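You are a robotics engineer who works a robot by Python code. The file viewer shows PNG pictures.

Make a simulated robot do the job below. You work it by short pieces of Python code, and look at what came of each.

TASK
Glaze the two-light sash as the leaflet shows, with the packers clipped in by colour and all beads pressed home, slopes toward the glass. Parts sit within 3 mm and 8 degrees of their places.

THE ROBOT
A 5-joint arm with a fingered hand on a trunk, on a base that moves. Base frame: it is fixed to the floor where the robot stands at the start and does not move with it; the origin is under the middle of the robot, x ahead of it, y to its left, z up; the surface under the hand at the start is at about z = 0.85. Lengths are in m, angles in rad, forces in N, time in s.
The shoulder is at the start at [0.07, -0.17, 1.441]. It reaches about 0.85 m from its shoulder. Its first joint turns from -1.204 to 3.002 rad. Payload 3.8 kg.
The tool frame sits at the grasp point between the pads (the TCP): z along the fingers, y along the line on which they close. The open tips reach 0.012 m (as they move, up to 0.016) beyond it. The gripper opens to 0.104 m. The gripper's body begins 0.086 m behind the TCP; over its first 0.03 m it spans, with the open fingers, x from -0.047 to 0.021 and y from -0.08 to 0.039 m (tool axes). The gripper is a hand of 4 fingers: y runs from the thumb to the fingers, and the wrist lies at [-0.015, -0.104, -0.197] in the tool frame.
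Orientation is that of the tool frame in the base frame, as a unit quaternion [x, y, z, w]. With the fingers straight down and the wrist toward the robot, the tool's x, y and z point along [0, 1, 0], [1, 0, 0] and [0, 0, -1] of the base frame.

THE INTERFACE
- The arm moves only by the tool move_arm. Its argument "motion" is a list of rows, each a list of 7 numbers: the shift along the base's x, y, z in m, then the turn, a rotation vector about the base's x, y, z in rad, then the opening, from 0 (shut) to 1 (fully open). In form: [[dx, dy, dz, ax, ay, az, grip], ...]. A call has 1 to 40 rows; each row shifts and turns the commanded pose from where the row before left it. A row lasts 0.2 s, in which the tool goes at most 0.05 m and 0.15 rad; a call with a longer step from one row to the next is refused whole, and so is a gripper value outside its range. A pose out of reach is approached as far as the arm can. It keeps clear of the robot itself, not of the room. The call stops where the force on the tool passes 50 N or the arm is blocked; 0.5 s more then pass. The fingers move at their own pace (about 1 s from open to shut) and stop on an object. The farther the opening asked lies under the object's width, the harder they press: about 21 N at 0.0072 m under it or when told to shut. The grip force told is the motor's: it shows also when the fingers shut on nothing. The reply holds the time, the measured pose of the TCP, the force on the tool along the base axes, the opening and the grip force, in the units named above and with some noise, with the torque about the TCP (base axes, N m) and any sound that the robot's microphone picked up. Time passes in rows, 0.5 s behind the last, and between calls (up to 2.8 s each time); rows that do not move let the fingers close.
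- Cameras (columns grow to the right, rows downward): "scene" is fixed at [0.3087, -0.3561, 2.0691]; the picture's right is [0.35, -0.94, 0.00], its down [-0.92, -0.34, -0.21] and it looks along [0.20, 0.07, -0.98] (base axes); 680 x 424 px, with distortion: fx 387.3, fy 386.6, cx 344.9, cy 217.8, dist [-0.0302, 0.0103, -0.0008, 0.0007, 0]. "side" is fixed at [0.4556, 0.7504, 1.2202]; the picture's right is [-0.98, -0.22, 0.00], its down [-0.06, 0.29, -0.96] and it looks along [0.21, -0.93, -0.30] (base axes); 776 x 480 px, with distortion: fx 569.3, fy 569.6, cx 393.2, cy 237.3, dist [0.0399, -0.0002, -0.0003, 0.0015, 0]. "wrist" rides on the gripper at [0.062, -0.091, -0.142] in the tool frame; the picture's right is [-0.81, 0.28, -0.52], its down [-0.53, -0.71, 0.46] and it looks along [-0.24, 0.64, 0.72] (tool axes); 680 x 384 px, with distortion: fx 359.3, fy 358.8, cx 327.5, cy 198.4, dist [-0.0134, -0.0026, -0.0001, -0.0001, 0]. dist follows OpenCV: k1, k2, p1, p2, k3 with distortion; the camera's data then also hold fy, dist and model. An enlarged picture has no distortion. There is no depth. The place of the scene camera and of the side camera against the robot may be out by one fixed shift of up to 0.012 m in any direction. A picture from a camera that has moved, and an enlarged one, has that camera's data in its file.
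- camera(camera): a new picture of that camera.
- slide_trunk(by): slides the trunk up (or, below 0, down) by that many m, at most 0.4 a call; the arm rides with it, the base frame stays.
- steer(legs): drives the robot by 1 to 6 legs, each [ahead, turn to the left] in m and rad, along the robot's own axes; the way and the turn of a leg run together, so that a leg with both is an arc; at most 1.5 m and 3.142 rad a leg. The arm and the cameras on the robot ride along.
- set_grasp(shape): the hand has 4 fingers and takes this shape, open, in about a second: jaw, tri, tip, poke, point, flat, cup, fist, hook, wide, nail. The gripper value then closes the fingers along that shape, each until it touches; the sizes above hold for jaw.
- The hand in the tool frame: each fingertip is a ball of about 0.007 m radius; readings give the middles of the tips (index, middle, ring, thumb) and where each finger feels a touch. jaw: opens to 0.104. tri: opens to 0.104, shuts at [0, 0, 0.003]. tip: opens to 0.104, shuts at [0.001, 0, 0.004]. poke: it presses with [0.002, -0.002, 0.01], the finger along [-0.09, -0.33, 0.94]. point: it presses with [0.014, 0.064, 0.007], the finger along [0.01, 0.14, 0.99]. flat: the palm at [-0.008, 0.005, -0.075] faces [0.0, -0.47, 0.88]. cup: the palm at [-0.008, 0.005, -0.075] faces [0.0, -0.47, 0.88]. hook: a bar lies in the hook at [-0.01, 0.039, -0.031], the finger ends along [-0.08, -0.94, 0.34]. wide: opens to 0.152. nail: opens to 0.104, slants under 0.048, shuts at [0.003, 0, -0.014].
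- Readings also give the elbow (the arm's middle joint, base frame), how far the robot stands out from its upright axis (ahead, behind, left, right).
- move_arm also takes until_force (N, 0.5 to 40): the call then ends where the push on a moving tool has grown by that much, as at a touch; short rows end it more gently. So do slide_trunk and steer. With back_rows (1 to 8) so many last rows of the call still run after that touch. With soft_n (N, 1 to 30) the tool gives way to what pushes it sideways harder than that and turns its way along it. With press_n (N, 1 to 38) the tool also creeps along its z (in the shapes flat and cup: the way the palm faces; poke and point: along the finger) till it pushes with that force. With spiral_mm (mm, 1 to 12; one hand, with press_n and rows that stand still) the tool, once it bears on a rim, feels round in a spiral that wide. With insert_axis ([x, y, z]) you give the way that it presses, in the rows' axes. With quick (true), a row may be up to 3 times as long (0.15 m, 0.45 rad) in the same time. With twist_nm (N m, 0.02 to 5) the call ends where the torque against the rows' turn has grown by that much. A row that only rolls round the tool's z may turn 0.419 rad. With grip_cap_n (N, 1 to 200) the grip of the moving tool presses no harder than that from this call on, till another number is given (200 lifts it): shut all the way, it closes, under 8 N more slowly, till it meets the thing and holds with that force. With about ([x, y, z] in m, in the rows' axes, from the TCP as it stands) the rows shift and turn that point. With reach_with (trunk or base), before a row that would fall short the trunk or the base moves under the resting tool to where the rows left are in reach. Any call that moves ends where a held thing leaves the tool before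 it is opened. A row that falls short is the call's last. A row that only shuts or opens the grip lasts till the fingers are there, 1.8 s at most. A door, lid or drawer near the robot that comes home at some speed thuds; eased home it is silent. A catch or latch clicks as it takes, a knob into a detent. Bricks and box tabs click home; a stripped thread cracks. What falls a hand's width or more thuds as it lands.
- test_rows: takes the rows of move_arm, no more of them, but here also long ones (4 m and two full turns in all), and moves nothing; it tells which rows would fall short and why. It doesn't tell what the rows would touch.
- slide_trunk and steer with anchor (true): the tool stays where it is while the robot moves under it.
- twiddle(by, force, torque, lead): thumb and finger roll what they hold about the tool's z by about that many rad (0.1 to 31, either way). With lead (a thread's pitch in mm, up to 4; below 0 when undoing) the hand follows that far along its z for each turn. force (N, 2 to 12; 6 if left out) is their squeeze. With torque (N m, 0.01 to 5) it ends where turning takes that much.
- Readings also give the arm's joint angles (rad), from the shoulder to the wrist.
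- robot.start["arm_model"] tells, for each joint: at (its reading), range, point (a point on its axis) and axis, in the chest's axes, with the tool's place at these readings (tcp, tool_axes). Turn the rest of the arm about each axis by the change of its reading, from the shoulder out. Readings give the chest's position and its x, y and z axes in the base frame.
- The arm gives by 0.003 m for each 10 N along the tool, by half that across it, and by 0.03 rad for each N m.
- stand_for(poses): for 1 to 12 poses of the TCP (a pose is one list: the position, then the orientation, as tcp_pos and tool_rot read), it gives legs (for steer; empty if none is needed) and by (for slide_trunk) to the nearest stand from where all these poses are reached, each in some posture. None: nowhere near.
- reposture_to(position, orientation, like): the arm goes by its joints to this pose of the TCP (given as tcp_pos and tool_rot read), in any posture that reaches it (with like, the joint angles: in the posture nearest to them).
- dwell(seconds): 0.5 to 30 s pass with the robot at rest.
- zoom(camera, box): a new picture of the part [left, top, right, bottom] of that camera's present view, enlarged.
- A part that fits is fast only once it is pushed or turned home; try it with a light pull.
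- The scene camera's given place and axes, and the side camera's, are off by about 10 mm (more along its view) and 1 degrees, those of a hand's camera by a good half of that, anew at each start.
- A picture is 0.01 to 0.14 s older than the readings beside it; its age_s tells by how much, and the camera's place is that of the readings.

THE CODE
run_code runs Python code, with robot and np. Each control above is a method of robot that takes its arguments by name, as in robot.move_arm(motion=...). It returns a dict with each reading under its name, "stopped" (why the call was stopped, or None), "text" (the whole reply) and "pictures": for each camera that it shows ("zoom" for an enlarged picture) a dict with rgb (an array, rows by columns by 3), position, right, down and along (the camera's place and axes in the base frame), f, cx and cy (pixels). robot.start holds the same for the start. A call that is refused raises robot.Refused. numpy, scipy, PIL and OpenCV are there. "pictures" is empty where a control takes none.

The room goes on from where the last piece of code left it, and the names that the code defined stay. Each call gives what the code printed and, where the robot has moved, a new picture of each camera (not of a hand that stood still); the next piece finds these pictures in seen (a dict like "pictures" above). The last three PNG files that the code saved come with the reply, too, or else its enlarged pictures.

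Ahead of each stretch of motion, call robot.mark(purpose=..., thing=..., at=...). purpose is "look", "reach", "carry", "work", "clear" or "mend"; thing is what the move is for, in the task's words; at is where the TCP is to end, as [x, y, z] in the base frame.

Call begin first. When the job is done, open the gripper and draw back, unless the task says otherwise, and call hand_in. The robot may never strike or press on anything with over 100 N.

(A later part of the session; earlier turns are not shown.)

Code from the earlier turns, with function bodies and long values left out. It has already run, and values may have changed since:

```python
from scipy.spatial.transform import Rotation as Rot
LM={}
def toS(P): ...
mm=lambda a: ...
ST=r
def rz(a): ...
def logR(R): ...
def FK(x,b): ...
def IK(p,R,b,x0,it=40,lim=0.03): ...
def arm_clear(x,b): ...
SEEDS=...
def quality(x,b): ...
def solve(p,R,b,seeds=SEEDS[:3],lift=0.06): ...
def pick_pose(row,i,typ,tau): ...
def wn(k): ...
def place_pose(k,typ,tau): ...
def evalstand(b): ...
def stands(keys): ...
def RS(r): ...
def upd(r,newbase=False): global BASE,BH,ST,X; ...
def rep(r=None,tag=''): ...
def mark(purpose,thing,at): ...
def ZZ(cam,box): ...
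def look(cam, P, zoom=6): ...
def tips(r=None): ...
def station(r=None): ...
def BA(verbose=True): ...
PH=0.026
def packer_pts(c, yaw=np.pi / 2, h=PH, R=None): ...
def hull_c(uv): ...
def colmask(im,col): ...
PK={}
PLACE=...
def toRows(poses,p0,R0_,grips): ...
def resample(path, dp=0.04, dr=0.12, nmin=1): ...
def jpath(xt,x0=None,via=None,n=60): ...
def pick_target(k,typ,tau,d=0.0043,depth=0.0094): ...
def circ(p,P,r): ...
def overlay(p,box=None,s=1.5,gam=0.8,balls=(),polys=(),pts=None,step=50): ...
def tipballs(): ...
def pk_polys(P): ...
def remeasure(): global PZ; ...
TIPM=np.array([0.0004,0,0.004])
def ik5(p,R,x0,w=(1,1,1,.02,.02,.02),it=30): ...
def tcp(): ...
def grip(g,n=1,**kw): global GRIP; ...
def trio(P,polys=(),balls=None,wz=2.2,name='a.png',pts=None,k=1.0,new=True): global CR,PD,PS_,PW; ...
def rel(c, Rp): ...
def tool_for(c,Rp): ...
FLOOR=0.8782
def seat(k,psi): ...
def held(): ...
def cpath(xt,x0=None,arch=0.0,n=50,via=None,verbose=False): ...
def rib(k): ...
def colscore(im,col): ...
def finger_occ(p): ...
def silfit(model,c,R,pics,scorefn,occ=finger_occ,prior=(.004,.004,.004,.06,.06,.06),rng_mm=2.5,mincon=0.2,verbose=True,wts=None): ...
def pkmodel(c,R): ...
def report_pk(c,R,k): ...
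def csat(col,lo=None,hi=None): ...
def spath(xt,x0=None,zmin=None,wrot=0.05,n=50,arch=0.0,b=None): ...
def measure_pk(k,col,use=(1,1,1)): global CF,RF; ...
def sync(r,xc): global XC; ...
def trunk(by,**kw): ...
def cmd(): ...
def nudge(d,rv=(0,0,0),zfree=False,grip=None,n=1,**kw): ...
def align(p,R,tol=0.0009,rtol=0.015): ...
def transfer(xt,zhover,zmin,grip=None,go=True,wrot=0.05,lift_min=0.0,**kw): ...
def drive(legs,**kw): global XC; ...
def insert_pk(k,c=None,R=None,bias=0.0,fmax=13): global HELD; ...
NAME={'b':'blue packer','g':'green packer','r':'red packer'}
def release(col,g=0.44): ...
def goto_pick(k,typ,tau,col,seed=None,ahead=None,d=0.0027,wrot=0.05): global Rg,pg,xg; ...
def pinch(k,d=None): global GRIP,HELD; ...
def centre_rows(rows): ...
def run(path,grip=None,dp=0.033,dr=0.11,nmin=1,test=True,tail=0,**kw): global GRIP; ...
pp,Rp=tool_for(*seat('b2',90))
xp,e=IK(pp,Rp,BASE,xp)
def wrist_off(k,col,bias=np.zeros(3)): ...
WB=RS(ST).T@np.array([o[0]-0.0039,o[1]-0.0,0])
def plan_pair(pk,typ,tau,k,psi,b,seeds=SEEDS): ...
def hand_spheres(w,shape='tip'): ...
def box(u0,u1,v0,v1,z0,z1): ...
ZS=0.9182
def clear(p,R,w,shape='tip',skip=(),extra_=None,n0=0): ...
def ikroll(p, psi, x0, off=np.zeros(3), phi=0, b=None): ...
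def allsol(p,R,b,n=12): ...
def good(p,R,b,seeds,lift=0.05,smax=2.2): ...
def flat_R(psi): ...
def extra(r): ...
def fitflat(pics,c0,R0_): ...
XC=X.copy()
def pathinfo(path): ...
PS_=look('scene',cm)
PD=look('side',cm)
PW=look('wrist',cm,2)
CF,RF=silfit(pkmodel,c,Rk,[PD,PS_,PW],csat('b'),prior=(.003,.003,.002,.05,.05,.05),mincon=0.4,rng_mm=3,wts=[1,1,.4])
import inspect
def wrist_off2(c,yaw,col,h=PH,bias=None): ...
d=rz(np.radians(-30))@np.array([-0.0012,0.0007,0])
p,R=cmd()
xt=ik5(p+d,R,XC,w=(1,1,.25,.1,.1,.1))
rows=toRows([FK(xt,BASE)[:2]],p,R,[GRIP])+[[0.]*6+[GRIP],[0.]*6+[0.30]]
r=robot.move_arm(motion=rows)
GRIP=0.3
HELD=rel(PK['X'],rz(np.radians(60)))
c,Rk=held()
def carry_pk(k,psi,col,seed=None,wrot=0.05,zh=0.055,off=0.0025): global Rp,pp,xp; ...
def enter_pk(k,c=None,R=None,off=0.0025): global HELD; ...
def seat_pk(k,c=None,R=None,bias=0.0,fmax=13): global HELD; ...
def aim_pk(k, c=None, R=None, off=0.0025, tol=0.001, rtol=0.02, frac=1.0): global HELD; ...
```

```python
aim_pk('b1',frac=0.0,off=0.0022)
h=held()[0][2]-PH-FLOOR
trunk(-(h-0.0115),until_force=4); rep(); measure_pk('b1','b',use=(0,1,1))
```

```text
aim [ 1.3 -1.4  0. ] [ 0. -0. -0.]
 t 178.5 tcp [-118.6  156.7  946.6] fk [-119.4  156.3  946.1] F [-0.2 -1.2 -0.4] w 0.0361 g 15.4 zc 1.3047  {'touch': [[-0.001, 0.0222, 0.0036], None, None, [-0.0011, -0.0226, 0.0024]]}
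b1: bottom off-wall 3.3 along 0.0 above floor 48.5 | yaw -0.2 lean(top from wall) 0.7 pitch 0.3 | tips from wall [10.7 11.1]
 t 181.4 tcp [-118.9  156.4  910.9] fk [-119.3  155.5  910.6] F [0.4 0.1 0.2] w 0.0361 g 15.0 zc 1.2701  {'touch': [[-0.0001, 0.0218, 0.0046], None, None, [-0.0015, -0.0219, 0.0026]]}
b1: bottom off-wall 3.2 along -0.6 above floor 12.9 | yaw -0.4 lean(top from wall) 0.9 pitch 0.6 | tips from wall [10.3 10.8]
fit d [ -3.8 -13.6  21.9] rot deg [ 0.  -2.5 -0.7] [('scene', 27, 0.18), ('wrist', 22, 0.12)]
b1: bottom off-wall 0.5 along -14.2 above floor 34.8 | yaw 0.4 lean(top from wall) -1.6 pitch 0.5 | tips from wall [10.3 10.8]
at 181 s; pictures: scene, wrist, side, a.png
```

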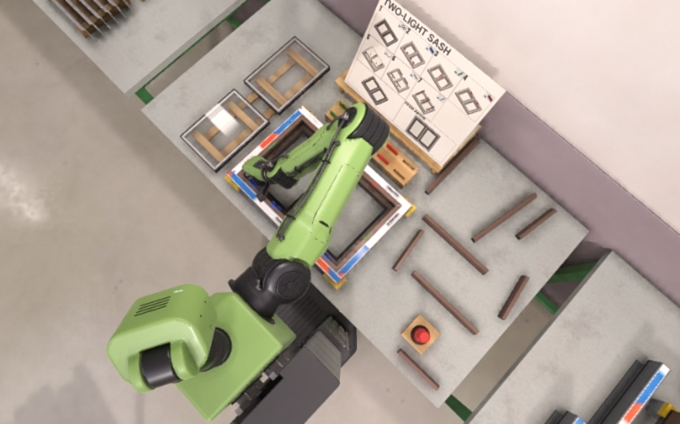

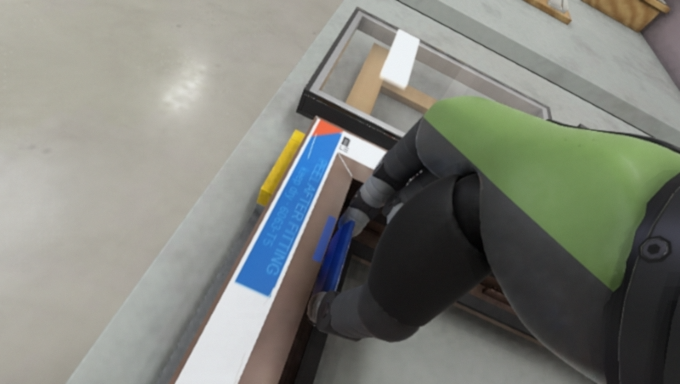

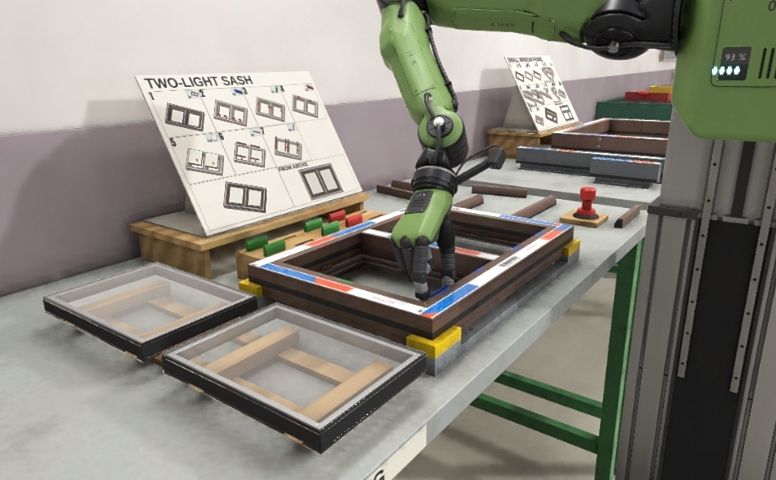

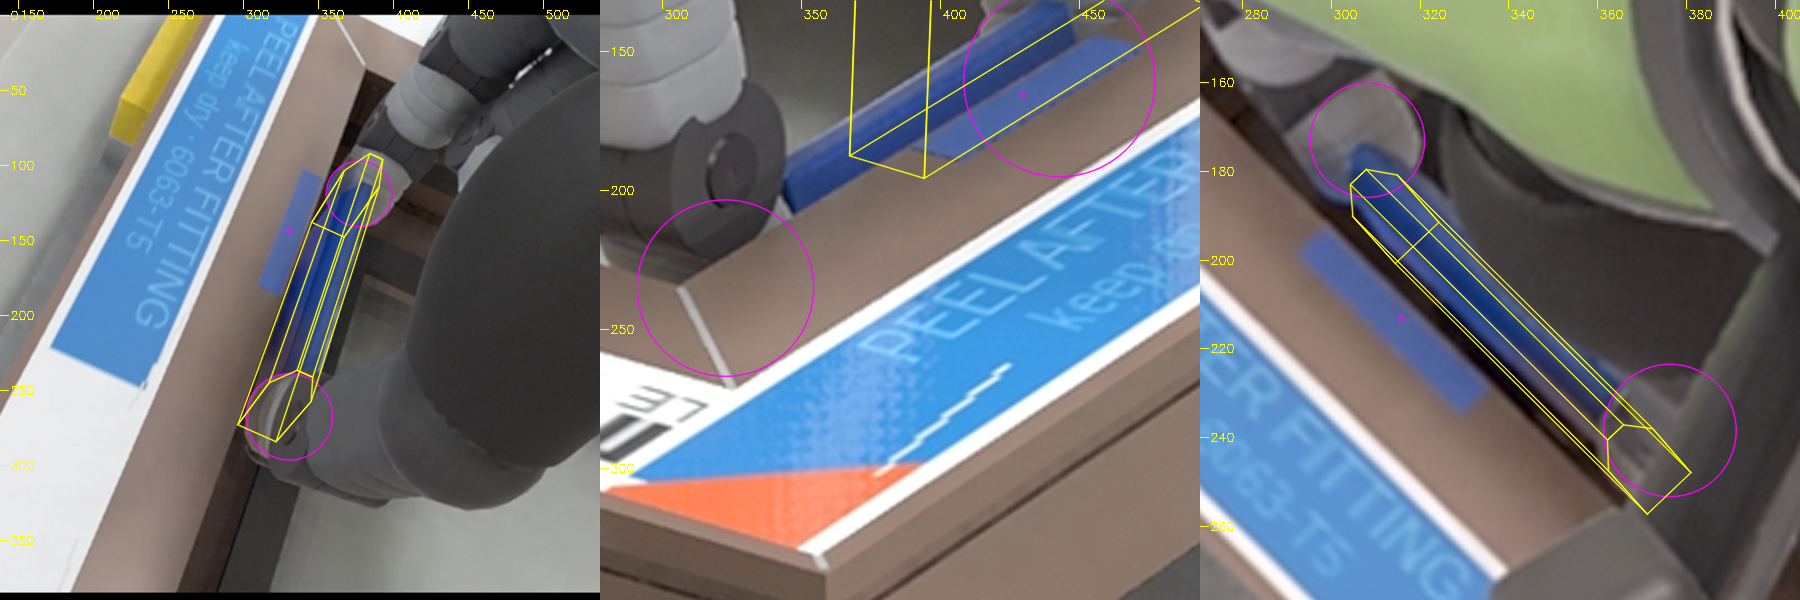

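```python
src=inspect.getsource(silfit)
src=src.replace("return np.r_[[((U[j][a]*(1-t)+U[j][b]*t-q)@n)/ppm/0.3*(1 if wts is None else wts[j]) for j,a,b,t,q,n,ppm in E],x/np.array(prior)]",
"e=np.array([((U[j][a]*(1-t)+U[j][b]*t-q)@n)/ppm/0.3*(1 if wts is None else wts[j]) for j,a,b,t,q,n,ppm in E]); return np.r_[0.45*np.sign(e)*np.sqrt(np.log1p(e*e)),x/np.array(prior)]").replace("loss='cauchy',","").replace("s.fun[:len(E)]*0.3","s.fun[:len(E)]*0.3/0.45")
exec(src); SRC_silfit=src
c,Rk=held()
cf,Rf=silfit(pkmodel,c,Rk,[PS_],csat('b'),prior=(.0015,.0015,.0003,.005,.005,.01),mincon=0.4,rng_mm=2.2); report_pk(cf,Rf,'b1')
trio(c-[0,0,.01],polys=pk_polys(packer_pts(c,R=Rk)),pts=toS([LM['b1']]),new=False,k=0.9)
```

```text
fit d [-1.2 -0.4 -0. ] rot deg [-0.   0.  -0.1] [('scene', 25, 0.32)]
b1: bottom off-wall 1.9 along -0.9 above floor 12.9 | yaw -0.2 lean(top from wall) 0.9 pitch 0.6 | tips from wall [10.3 10.8]
at 181 s; pictures: a.png
```

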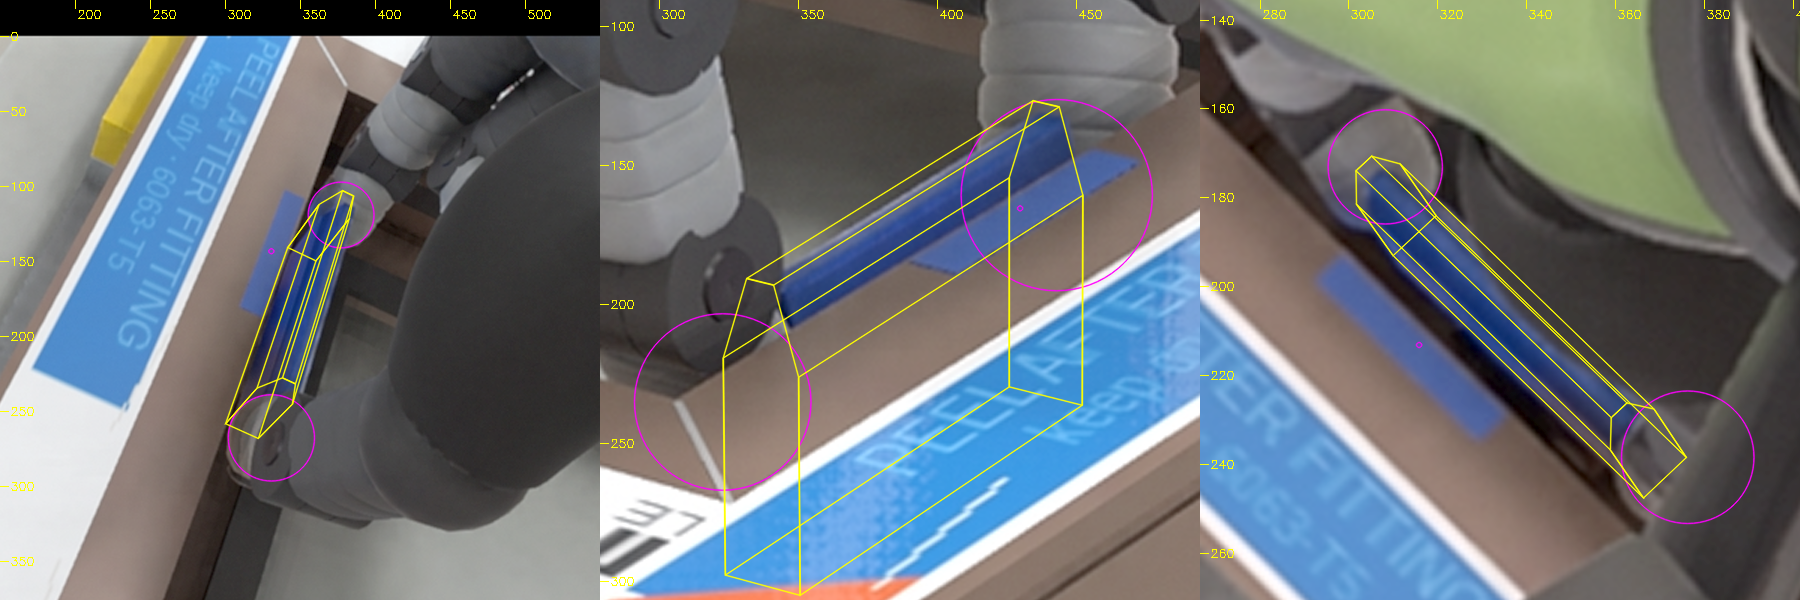

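```python
ok=seat_pk('b1',cf+[0.0002,0.0002,0],Rf); print(ok)
c,Rk=held(); trio(c-[0,0,.01],polys=pk_polys(packer_pts(*seat('b1',90)[:1])),pts=toS([LM['b1']]),k=0.9)
```

```text
t 181.9 tcp [-122.2  157.7  912.2] fk [-121.5  157.2  911.9] F [-0.2  0.  -0.7] w 0.0361 g 15.6 zc 1.268  {'touch': [[-0.0013, 0.0224, 0.0045], None, None, [-0.0012, -0.0217, 0.0032]]}
b1: bottom off-wall -0.6 along 0.8 above floor 14.2 | yaw -0.1 lean(top from wall) 0.7 pitch 0.4 | tips from wall [7.1 7.5]
 t 183.5 tcp [-121.5  158.2  902. ] fk [-122.   158.   902.4] F [ 0.2  2.3 -0.1] w 0.0367 g 16.6 zc 1.2577 the force on the tool changed by as much as was asked; the commanded pose is now the measured one {'touch': [[0.0001, 0.0215, 0.0043], None, None, [-0.0008, -0.0226, 0.003]]}
b1: bottom off-wall -0.4 along 1.5 above floor 4.3 | yaw -0.1 lean(top from wall) 0.7 pitch 0.4 | tips from wall [6.4 8.2]
   >> heard: snap
 t 184.9 tcp [-122.1  159.9  896.2] fk [-121.8  160.5  896.4] F [2.5 0.1 5.5] w 0.0371 g 16.3 zc 1.25 the force on the tool changed by as much as was asked; the commanded pose is now the measured one {'touch': [[0.0013, 0.0204, 0.0032], None, None, [0.0011, -0.0241, 0.0023]], 'heard': 'snap'}
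b1: bottom off-wall -0.7 along 3.6 above floor -1.6 | yaw 0.0 lean(top from wall) 0.7 pitch 0.4 | tips from wall [5.5 5.6]
True
at 185 s; pictures: scene, wrist, side, a.png
```

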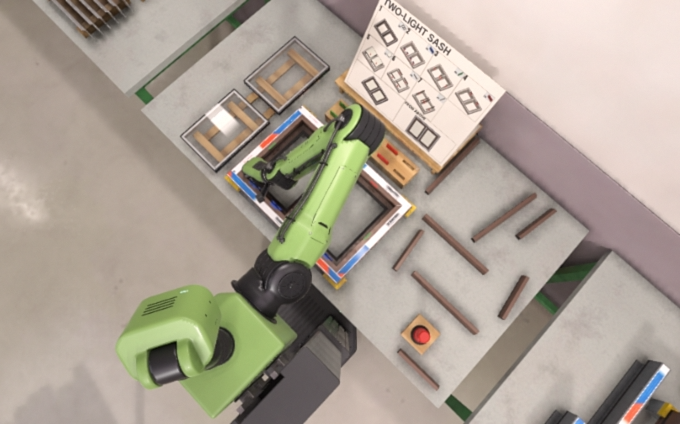

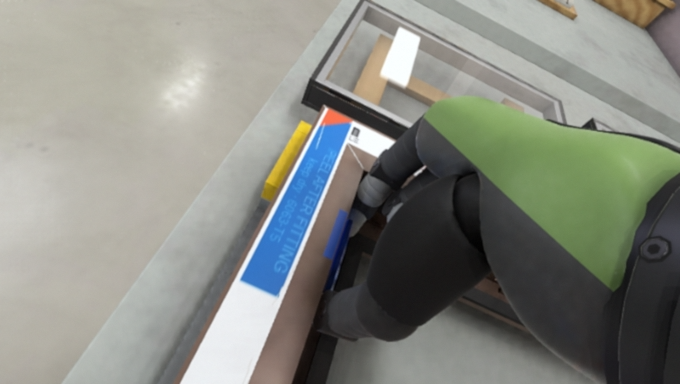

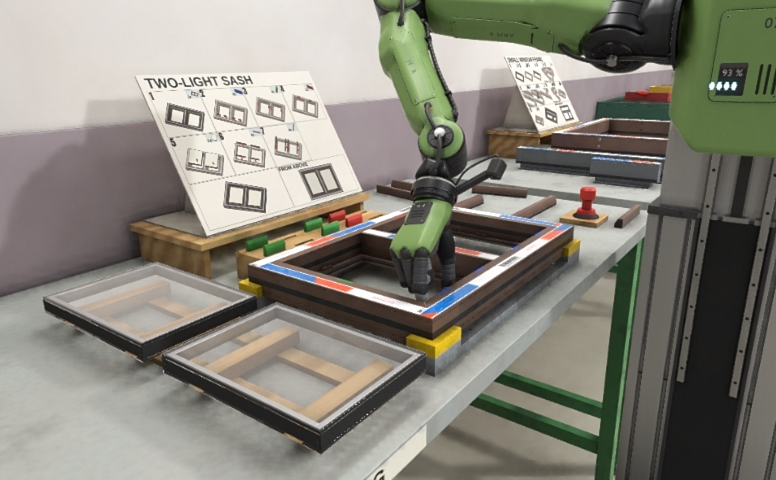

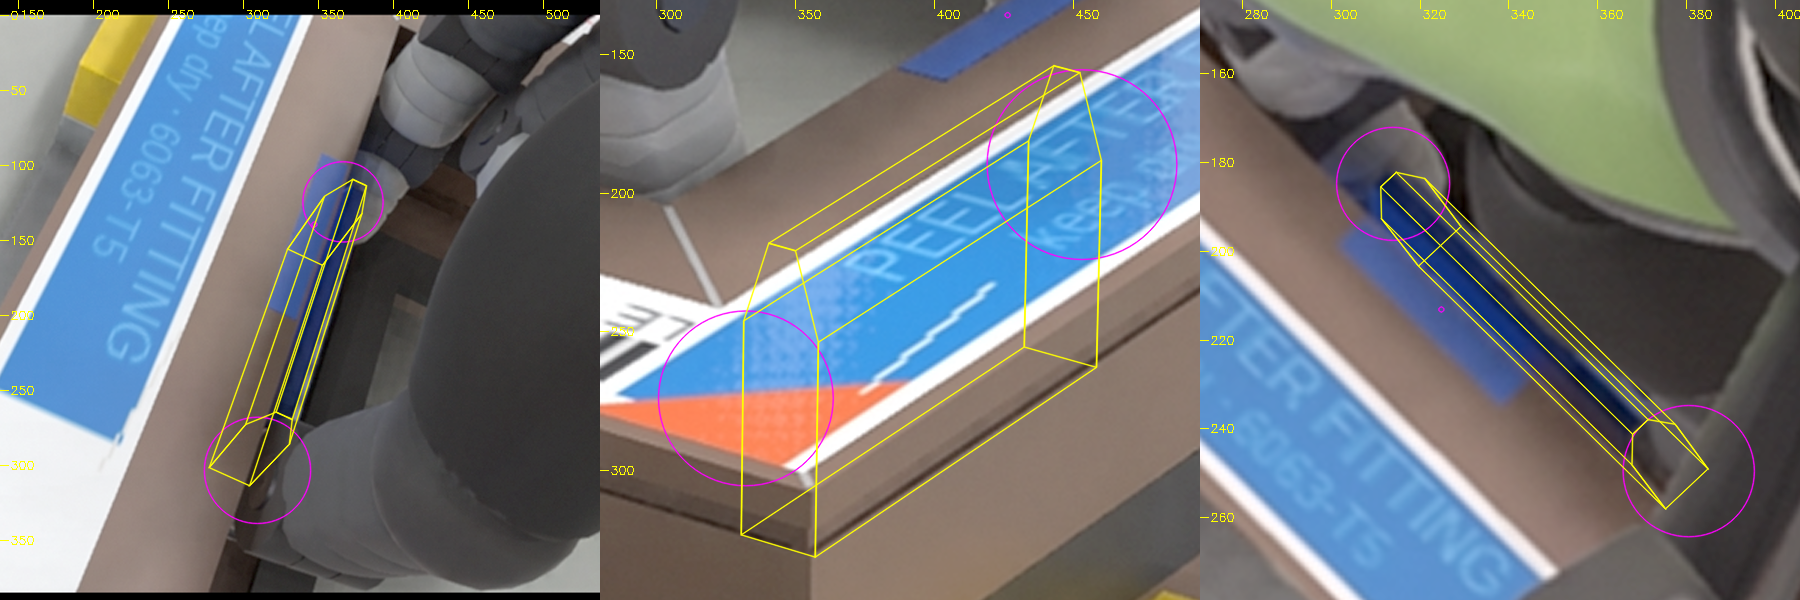

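```python
print(clear(tcp(),RS(ST),0.046,skip=('near',)))
release('b'); rep()
goto_pick('N0','M',16,'g',SEEDS[0])
o,h=wrist_off('N0','g',WB)
```

```text
[('left', (-0.9, 3)), ('lipN', (6.0, 18)), ('lipL', (6.5, 0))]
 t 186.6 tcp [-122.   160.1  895.8] fk [-121.6  160.   895.6] F [ 2.8 -2.4 -0.1] w 0.0452 g 0.0 zc 1.2497  {'touch': [[0.0034, 0.0445, -0.021], None, None, [0.007, -0.0329, 0.005]]}
[-0.9118  1.596   1.4331 -0.0846  1.4264  1.3411] 6.219397048731584e-10 0.0860768335354404
lift 0.1261 {'zmin': 0.942, 'zmax': 1.023, 'end': [211.7, 140.5, 946.8], 'clear': 0.106, 'tilt': 16.0, 'jump': 0.02}
   band -1.0..2.0 mm
 t 191.4 tcp [212.  138.9 947.1] fk [211.1 140.  947.3] F [ 0.4 -0.6  0.4] w 0.0555 g 0.1 zc 1.3773  
 t 192.4 tcp [210.9 140.9 910.3] fk [210.5 140.1 911.6] F [-0.7 -0.1  0.5] w 0.0558 g 0.0 zc 1.3418  
[[ -3.   36.3 -11.5]
 [ -3.1 -36.3  -9.4]]
tips minus packer top (wrist camera) [ -1.5   3.4 -10.5] in tool [-3.9 -3.4 -5.7]
at 192 s; pictures: scene, wrist, side, a.png
```

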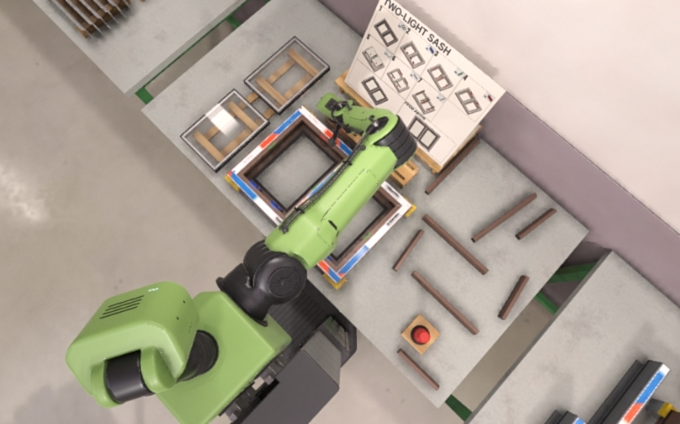

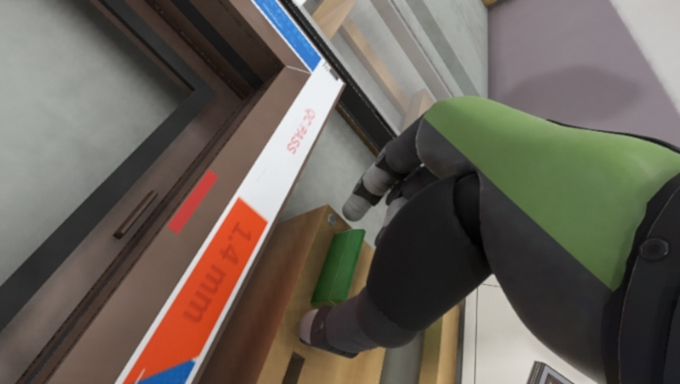

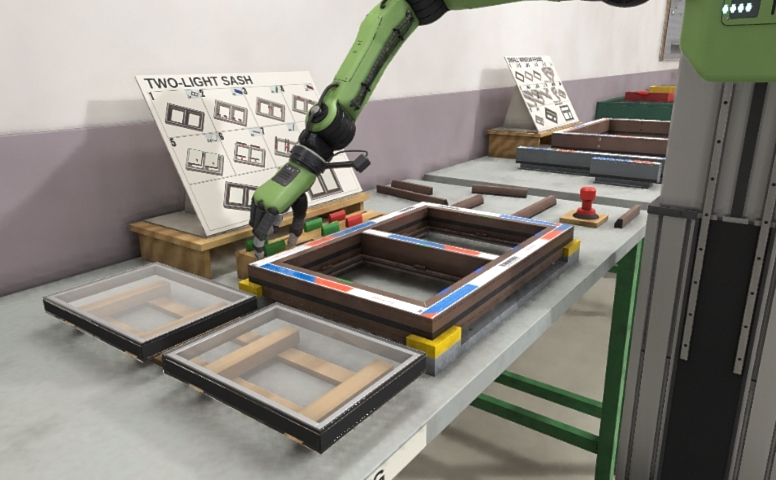

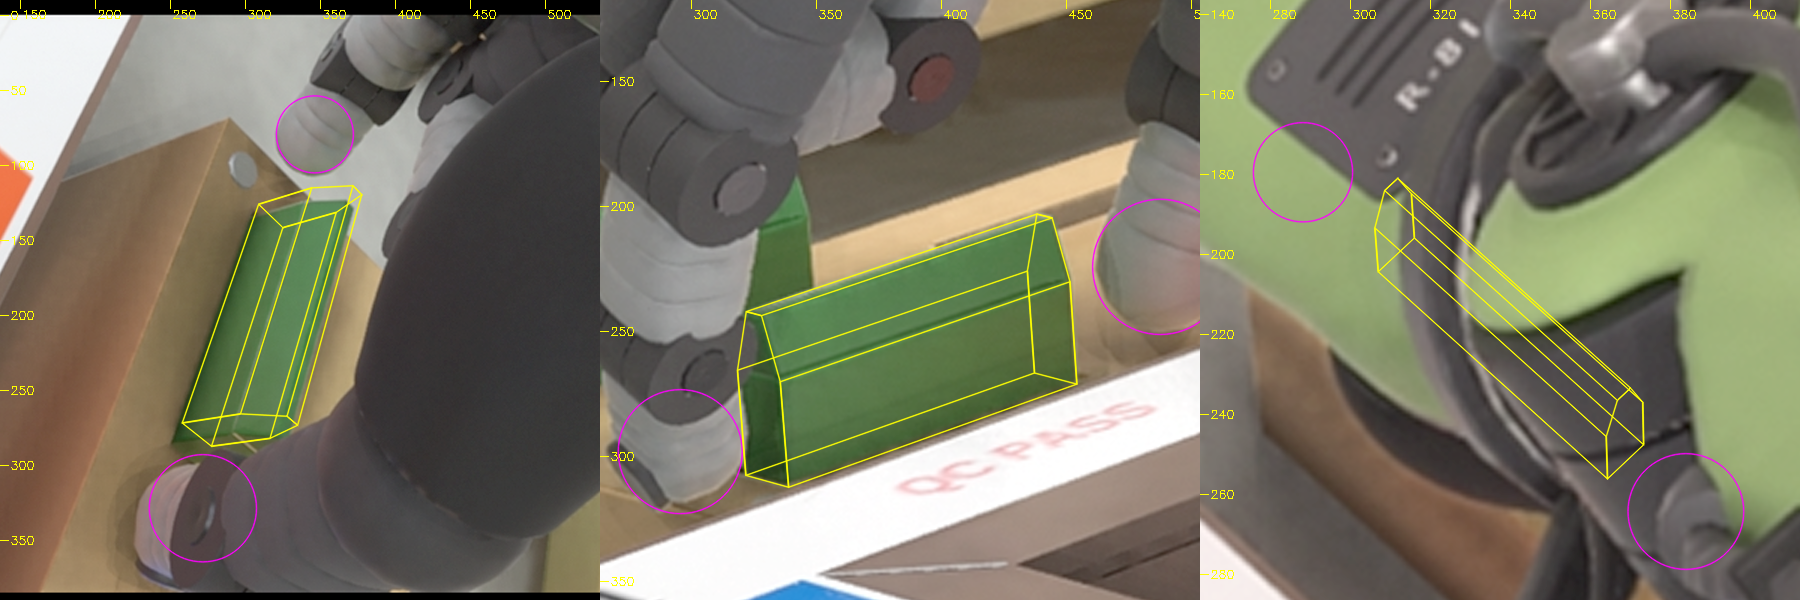

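```python
p,R=cmd(); print(mm(p+R@TIPM-PK['N0']), mm(tcp()+R@TIPM-PK['N0']))
pinch('N0')
c,Rk=held(); trio(c-[0,0,.005],polys=pk_polys(packer_pts(c,R=Rk,h=0.0197)))
o,h=wrist_off('N0','g',WB)
```

```text
[-3.4 -0.3 -9.7] [ -3.7  -0.1 -10.4]
 t 193.6 tcp [209.8 138.9 911.9] fk [210.1 139.4 911.3] F [-2.2 -2.4  1.8] w 0.0358 g 18.7 zc 1.3421  {'touch': [[-0.0013, 0.0232, 0.0091], None, None, [-0.0017, -0.0202, 0.003]]}
held [-6.   0.9 -4.2]
tips minus packer top (wrist camera) [-3.1  1.2 -8.9] in tool [-5.  -1.1 -3.7]
at 194 s; pictures: scene, wrist, side, a.png
```

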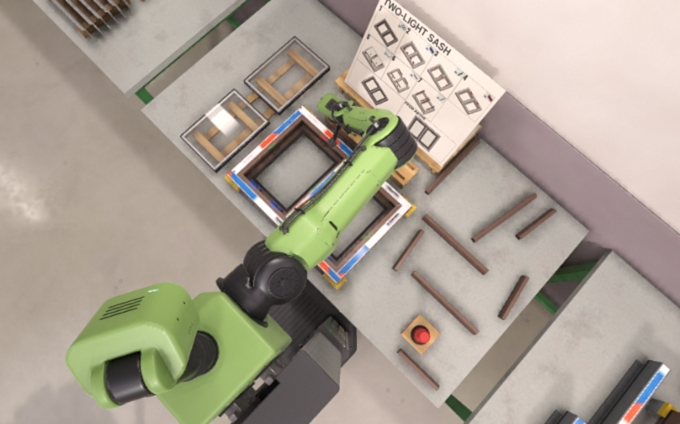

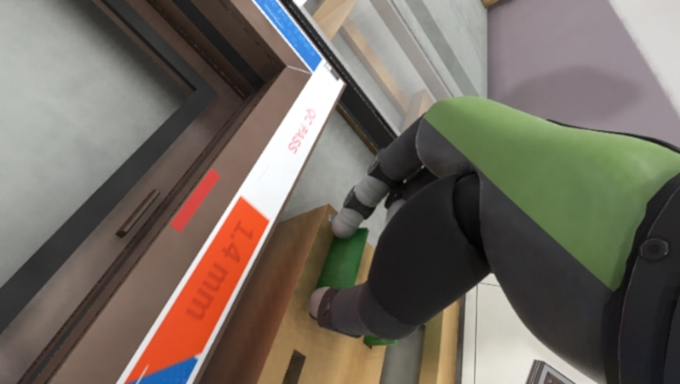

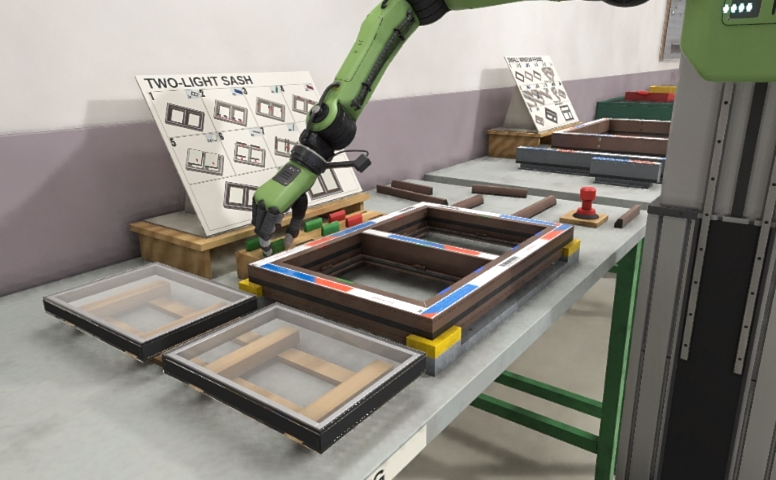

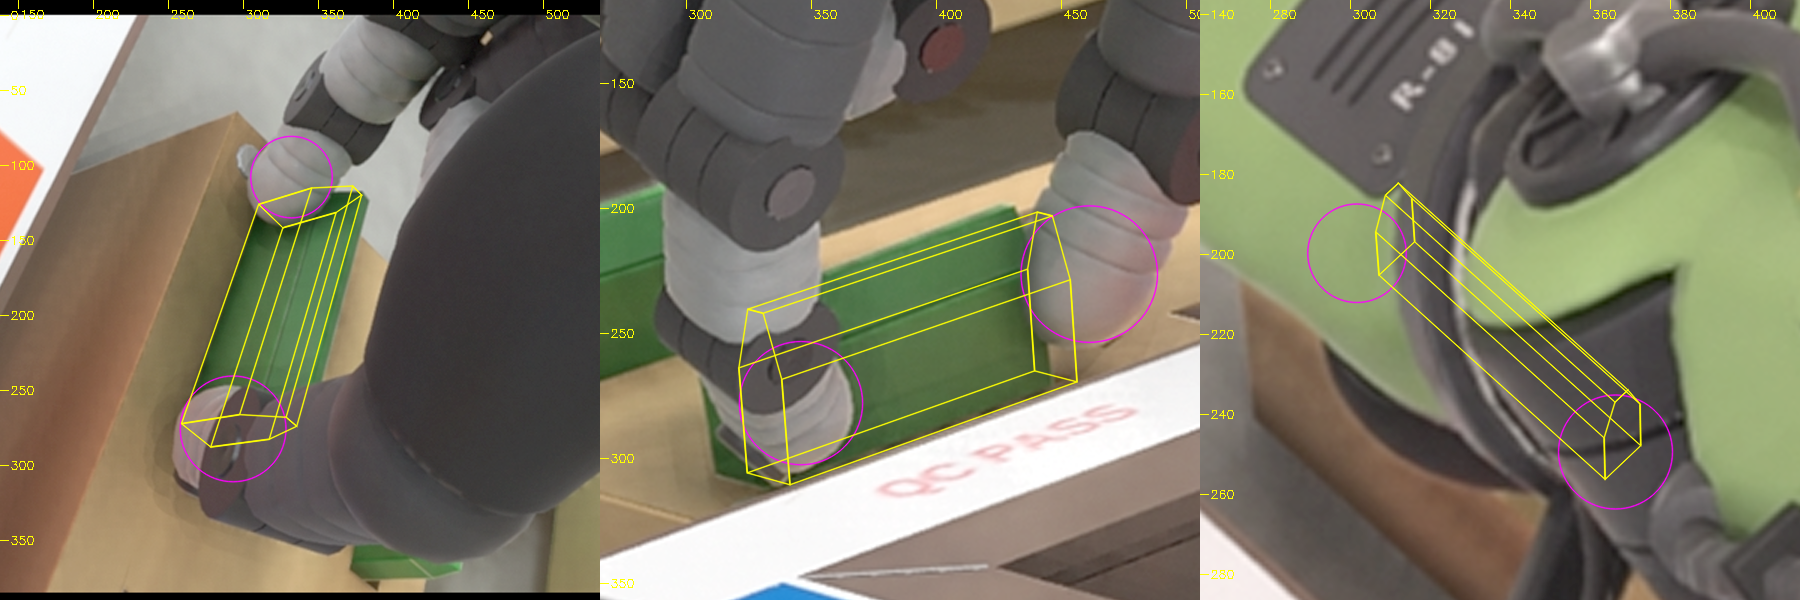

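```python
mark('mend','green packer',tcp()+[0.0015,0,0])
grip(0.50); rep()
trio(PK['N0']-[0,0,.005],polys=pk_polys(packer_pts(PK['N0'],h=0.0197)))
c1,R1=silfit(lambda c,R:packer_pts(c,R=R,h=0.0197),PK['N0'],rz(np.pi/2),[PD,PW],csat('g'),prior=(.002,.002,.0003,.005,.05,.02),mincon=0.4,rng_mm=3,wts=[1,.4]); print(mm(c1-PK['N0']))
o,h=wrist_off('N0','g',WB); p,R=cmd(); print(mm(p+R@TIPM-PK['N0']), mm(tcp()+R@TIPM-PK['N0']),mm(tips()[[0,3]]-PK['N0']))
```

```text
t 195.4 tcp [211.3 140.8 911. ] fk [210.5 140.1 911.1] F [0.3 0.3 1. ] w 0.053 g 0.0 zc 1.3412  
fit d [-0.3  0.9 -0. ] rot deg [ 0.  -2.1 -0.3] [('side', 47, 0.27), ('wrist', 46, 0.05)]
[-0.3  0.9 -0. ]
tips minus packer top (wrist camera) [-1.8 -0.7 -9.8] in tool [-4.1  0.7 -4.9]
[-3.4 -0.4 -9.7] [ -3.5  -0.1 -10.3] [[ -3.   33.2 -11. ]
 [ -2.9 -33.4  -9.1]]
at 195 s; pictures: scene, wrist, side, a.png
```

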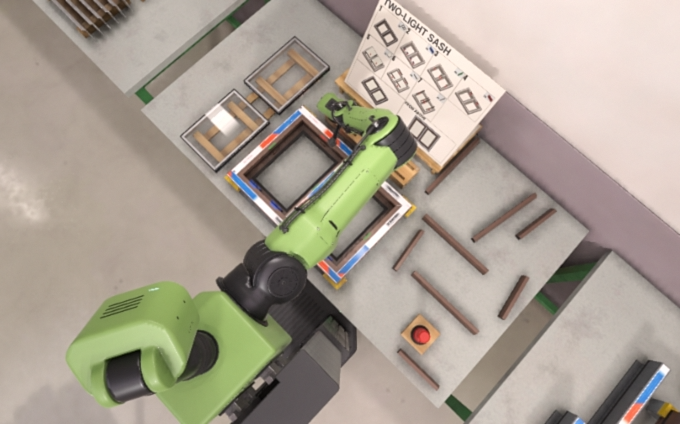

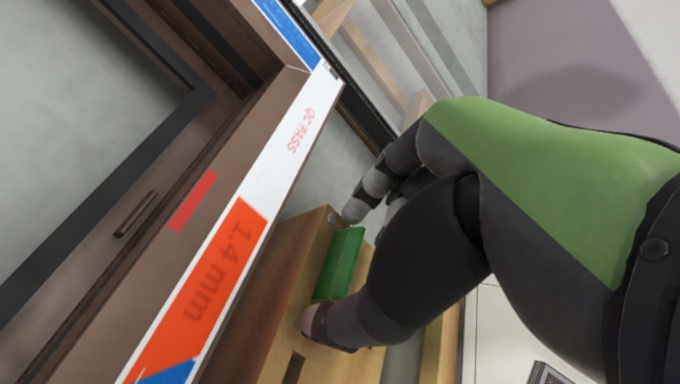

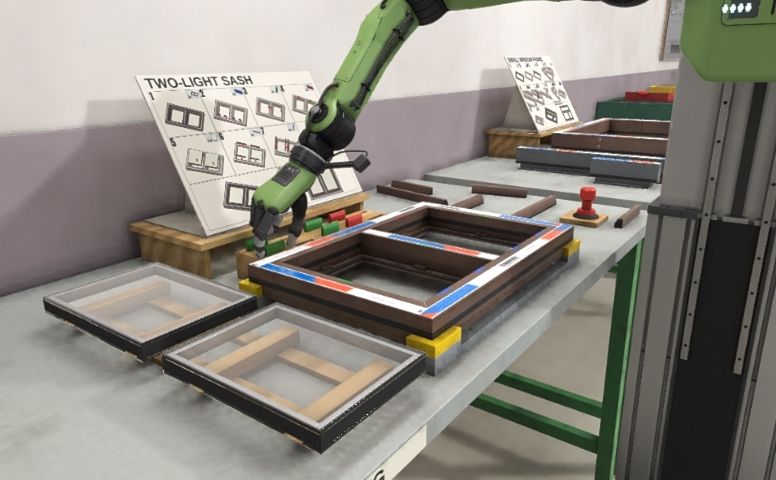

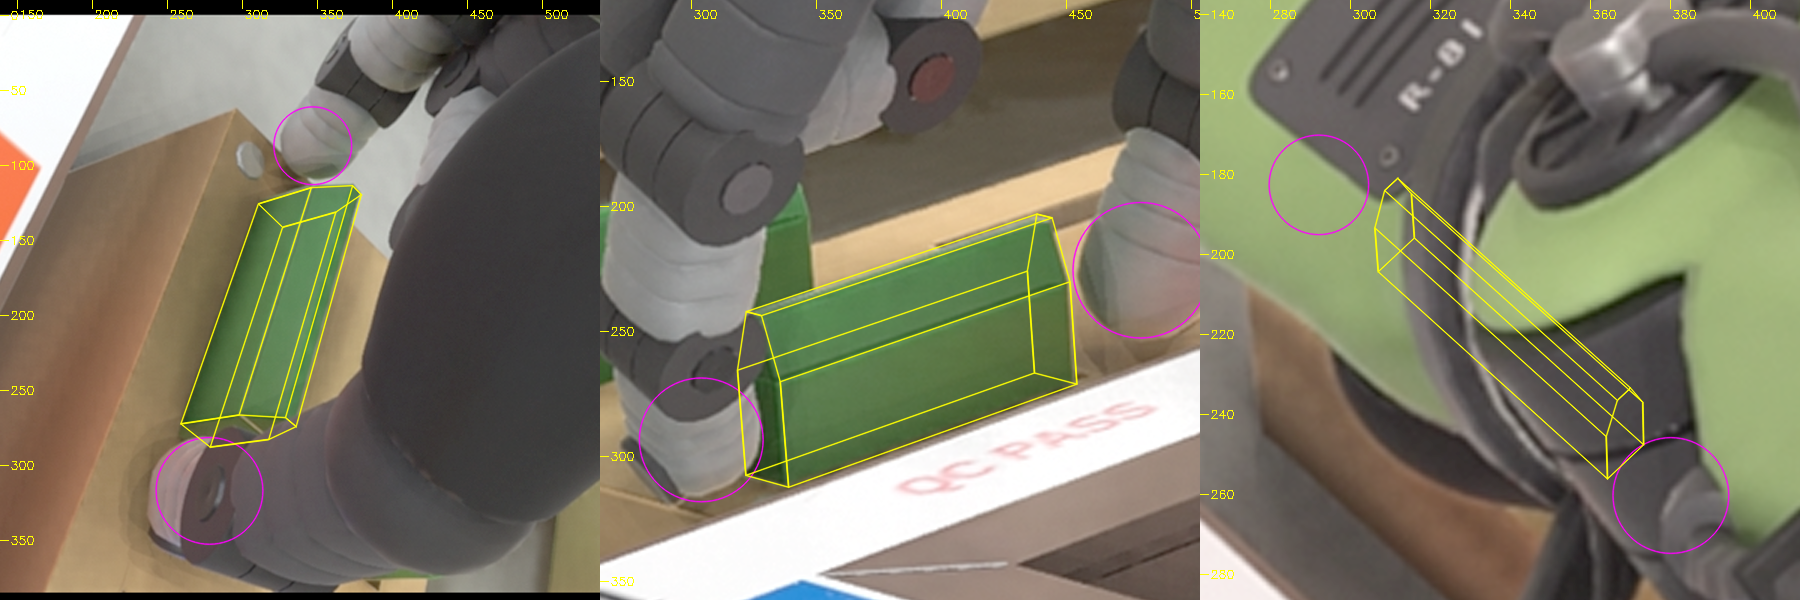

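```python
pinch('N0',[0.0016,0.0003,0.0002])
c,Rk=held(); trio(c-[0,0,.005],polys=pk_polys(packer_pts(c,R=Rk,h=0.0197)))
c1,R1=silfit(lambda c,R:packer_pts(c,R=R,h=0.0197),PK['N0'],rz(np.pi/2),[PD,PW],csat('g'),prior=(.002,.002,.0005,.01,.05,.02),mincon=0.4,rng_mm=3,wts=[1,.4]); print(mm(c1-PK['N0']))
```

```text
shift [1.6 0.3 0.7] [ 0.01 -0.   -0.  ]
 t 197.9 tcp [212.  140.9 911. ] fk [212.4 139.8 911.3] F [-0.1 -0.9 -0.5] w 0.0361 g 15.0 zc 1.341  {'touch': [[-0.0015, 0.022, 0.0044], None, None, [-0.0003, -0.0219, 0.0032]]}
held [-4.3  0.3 -4.9]
fit d [-0.9  0.1  0.2] rot deg [ 0.1 -1.9  0. ] [('side', 31, 0.22), ('wrist', 28, 0.11)]
[-0.9  0.1  0.2]
at 198 s; pictures: scene, wrist, side, a.png
```

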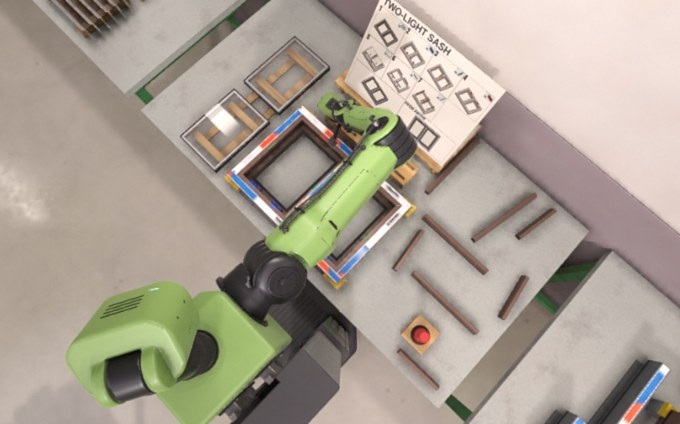

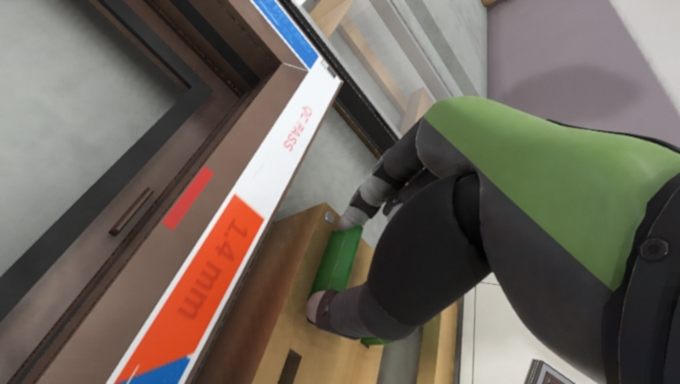

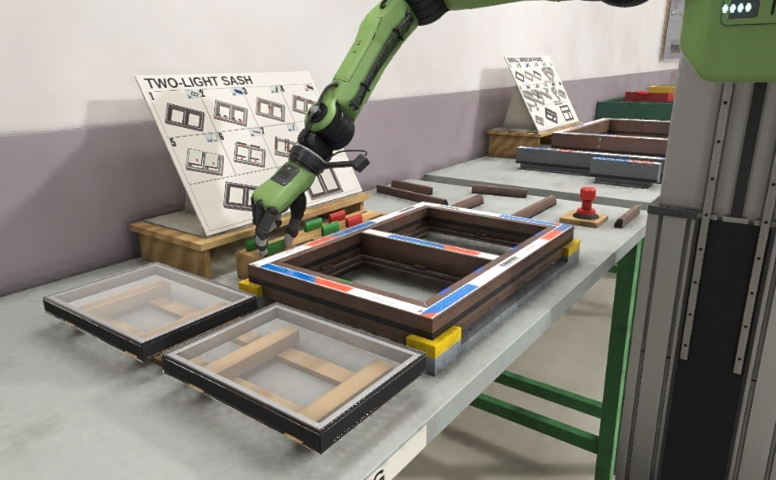

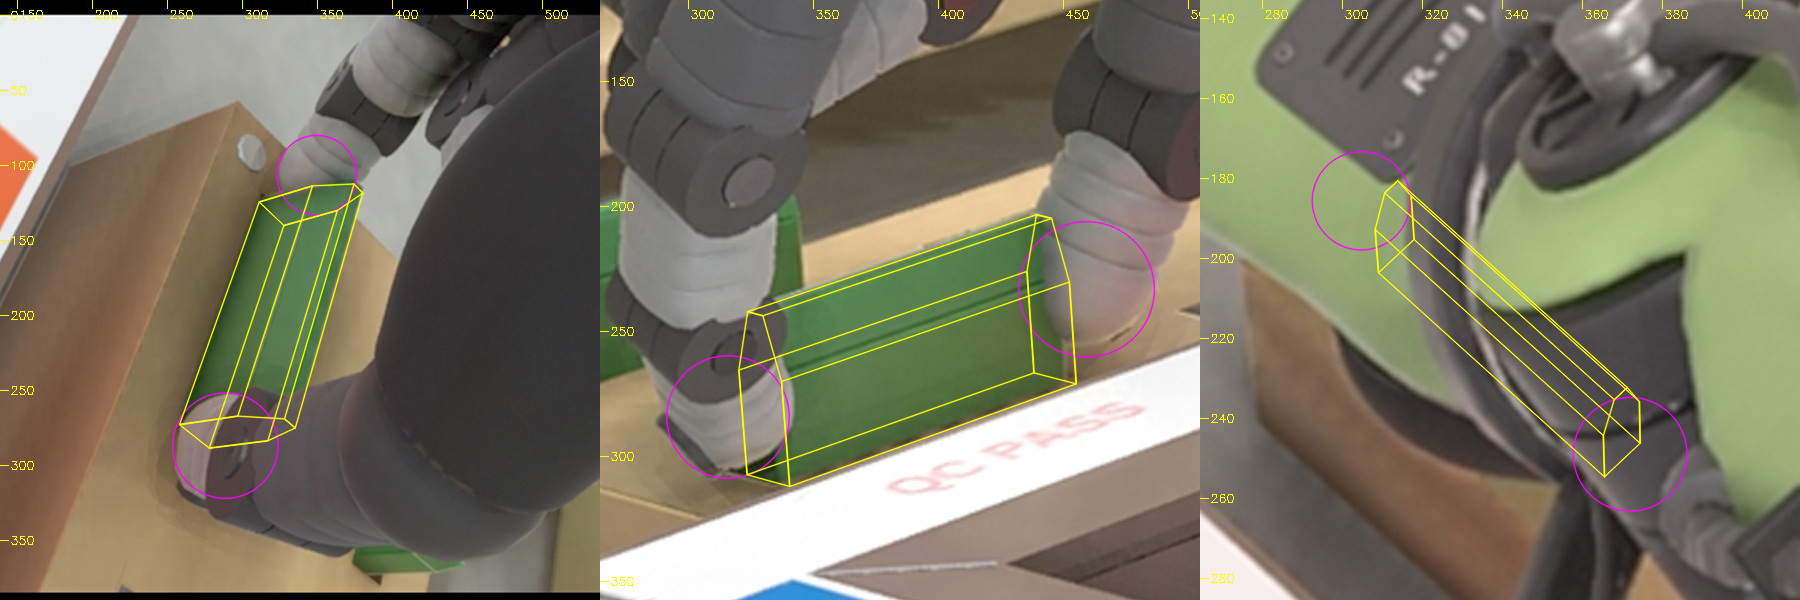

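```python
def to_rebate(k,psi,col,seed=None,wrot=0.05):
    carry_pk(k,psi,col,seed,wrot=wrot,off=0.003)
    h=held()[0][2]-PH-ZS-0.010
    if h>0.008: trunk(-h); rep()
    measure_pk(k,col)
to_rebate('g1',180,'g',np.array([-0.9,1.9,1.2,0.9,0.5,1.2]))
```

```text
[-0.93    2.0084  1.5493  0.7531  0.5565  1.2469] 1.6707336562188864e-11
lift 0.0389 {'zmin': 0.951, 'zmax': 1.032, 'end': [-1.2, 194.1, 1031.6], 'clear': 0.103, 'tilt': 16.1, 'jump': 0.028}
   band -2.0..2.5 mm
 t 203.1 tcp [  -0.8  195.  1033. ] fk [  -1.6  194.4 1032.2] F [ 0.3 -0.2 -0.2] w 0.0369 g 16.0 zc 1.3806  {'touch': [[-0.0002, 0.0206, 0.0042], None, None, [0.0009, -0.023, 0.0024]]}
 t 204.7 tcp [ -1.9 194.  948.6] fk [ -1.6 194.4 948.4] F [0.  0.2 0.6] w 0.0369 g 16.6 zc 1.2968  {'touch': [[-0.0001, 0.021, 0.0036], None, None, [0.0011, -0.023, 0.0028]]}
g1: bottom off-wall 3.0 along -0.6 above floor 50.2 | yaw 0.2 lean(top from wall) -0.2 pitch 0.1 | tips from wall [ 8.8 10.3]
fit d [-0.3  0.7 -0.9] rot deg [-0.1 -0.2  0. ] [('side', 46, 0.06), ('scene', 5, 0.15), ('wrist', 1, 0.13)]
g1: bottom off-wall 2.4 along -0.8 above floor 49.3 | yaw 0.2 lean(top from wall) -0.3 pitch -0.1 | tips from wall [ 8.8 10.3]
at 205 s; pictures: scene, wrist, side, a.png
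```

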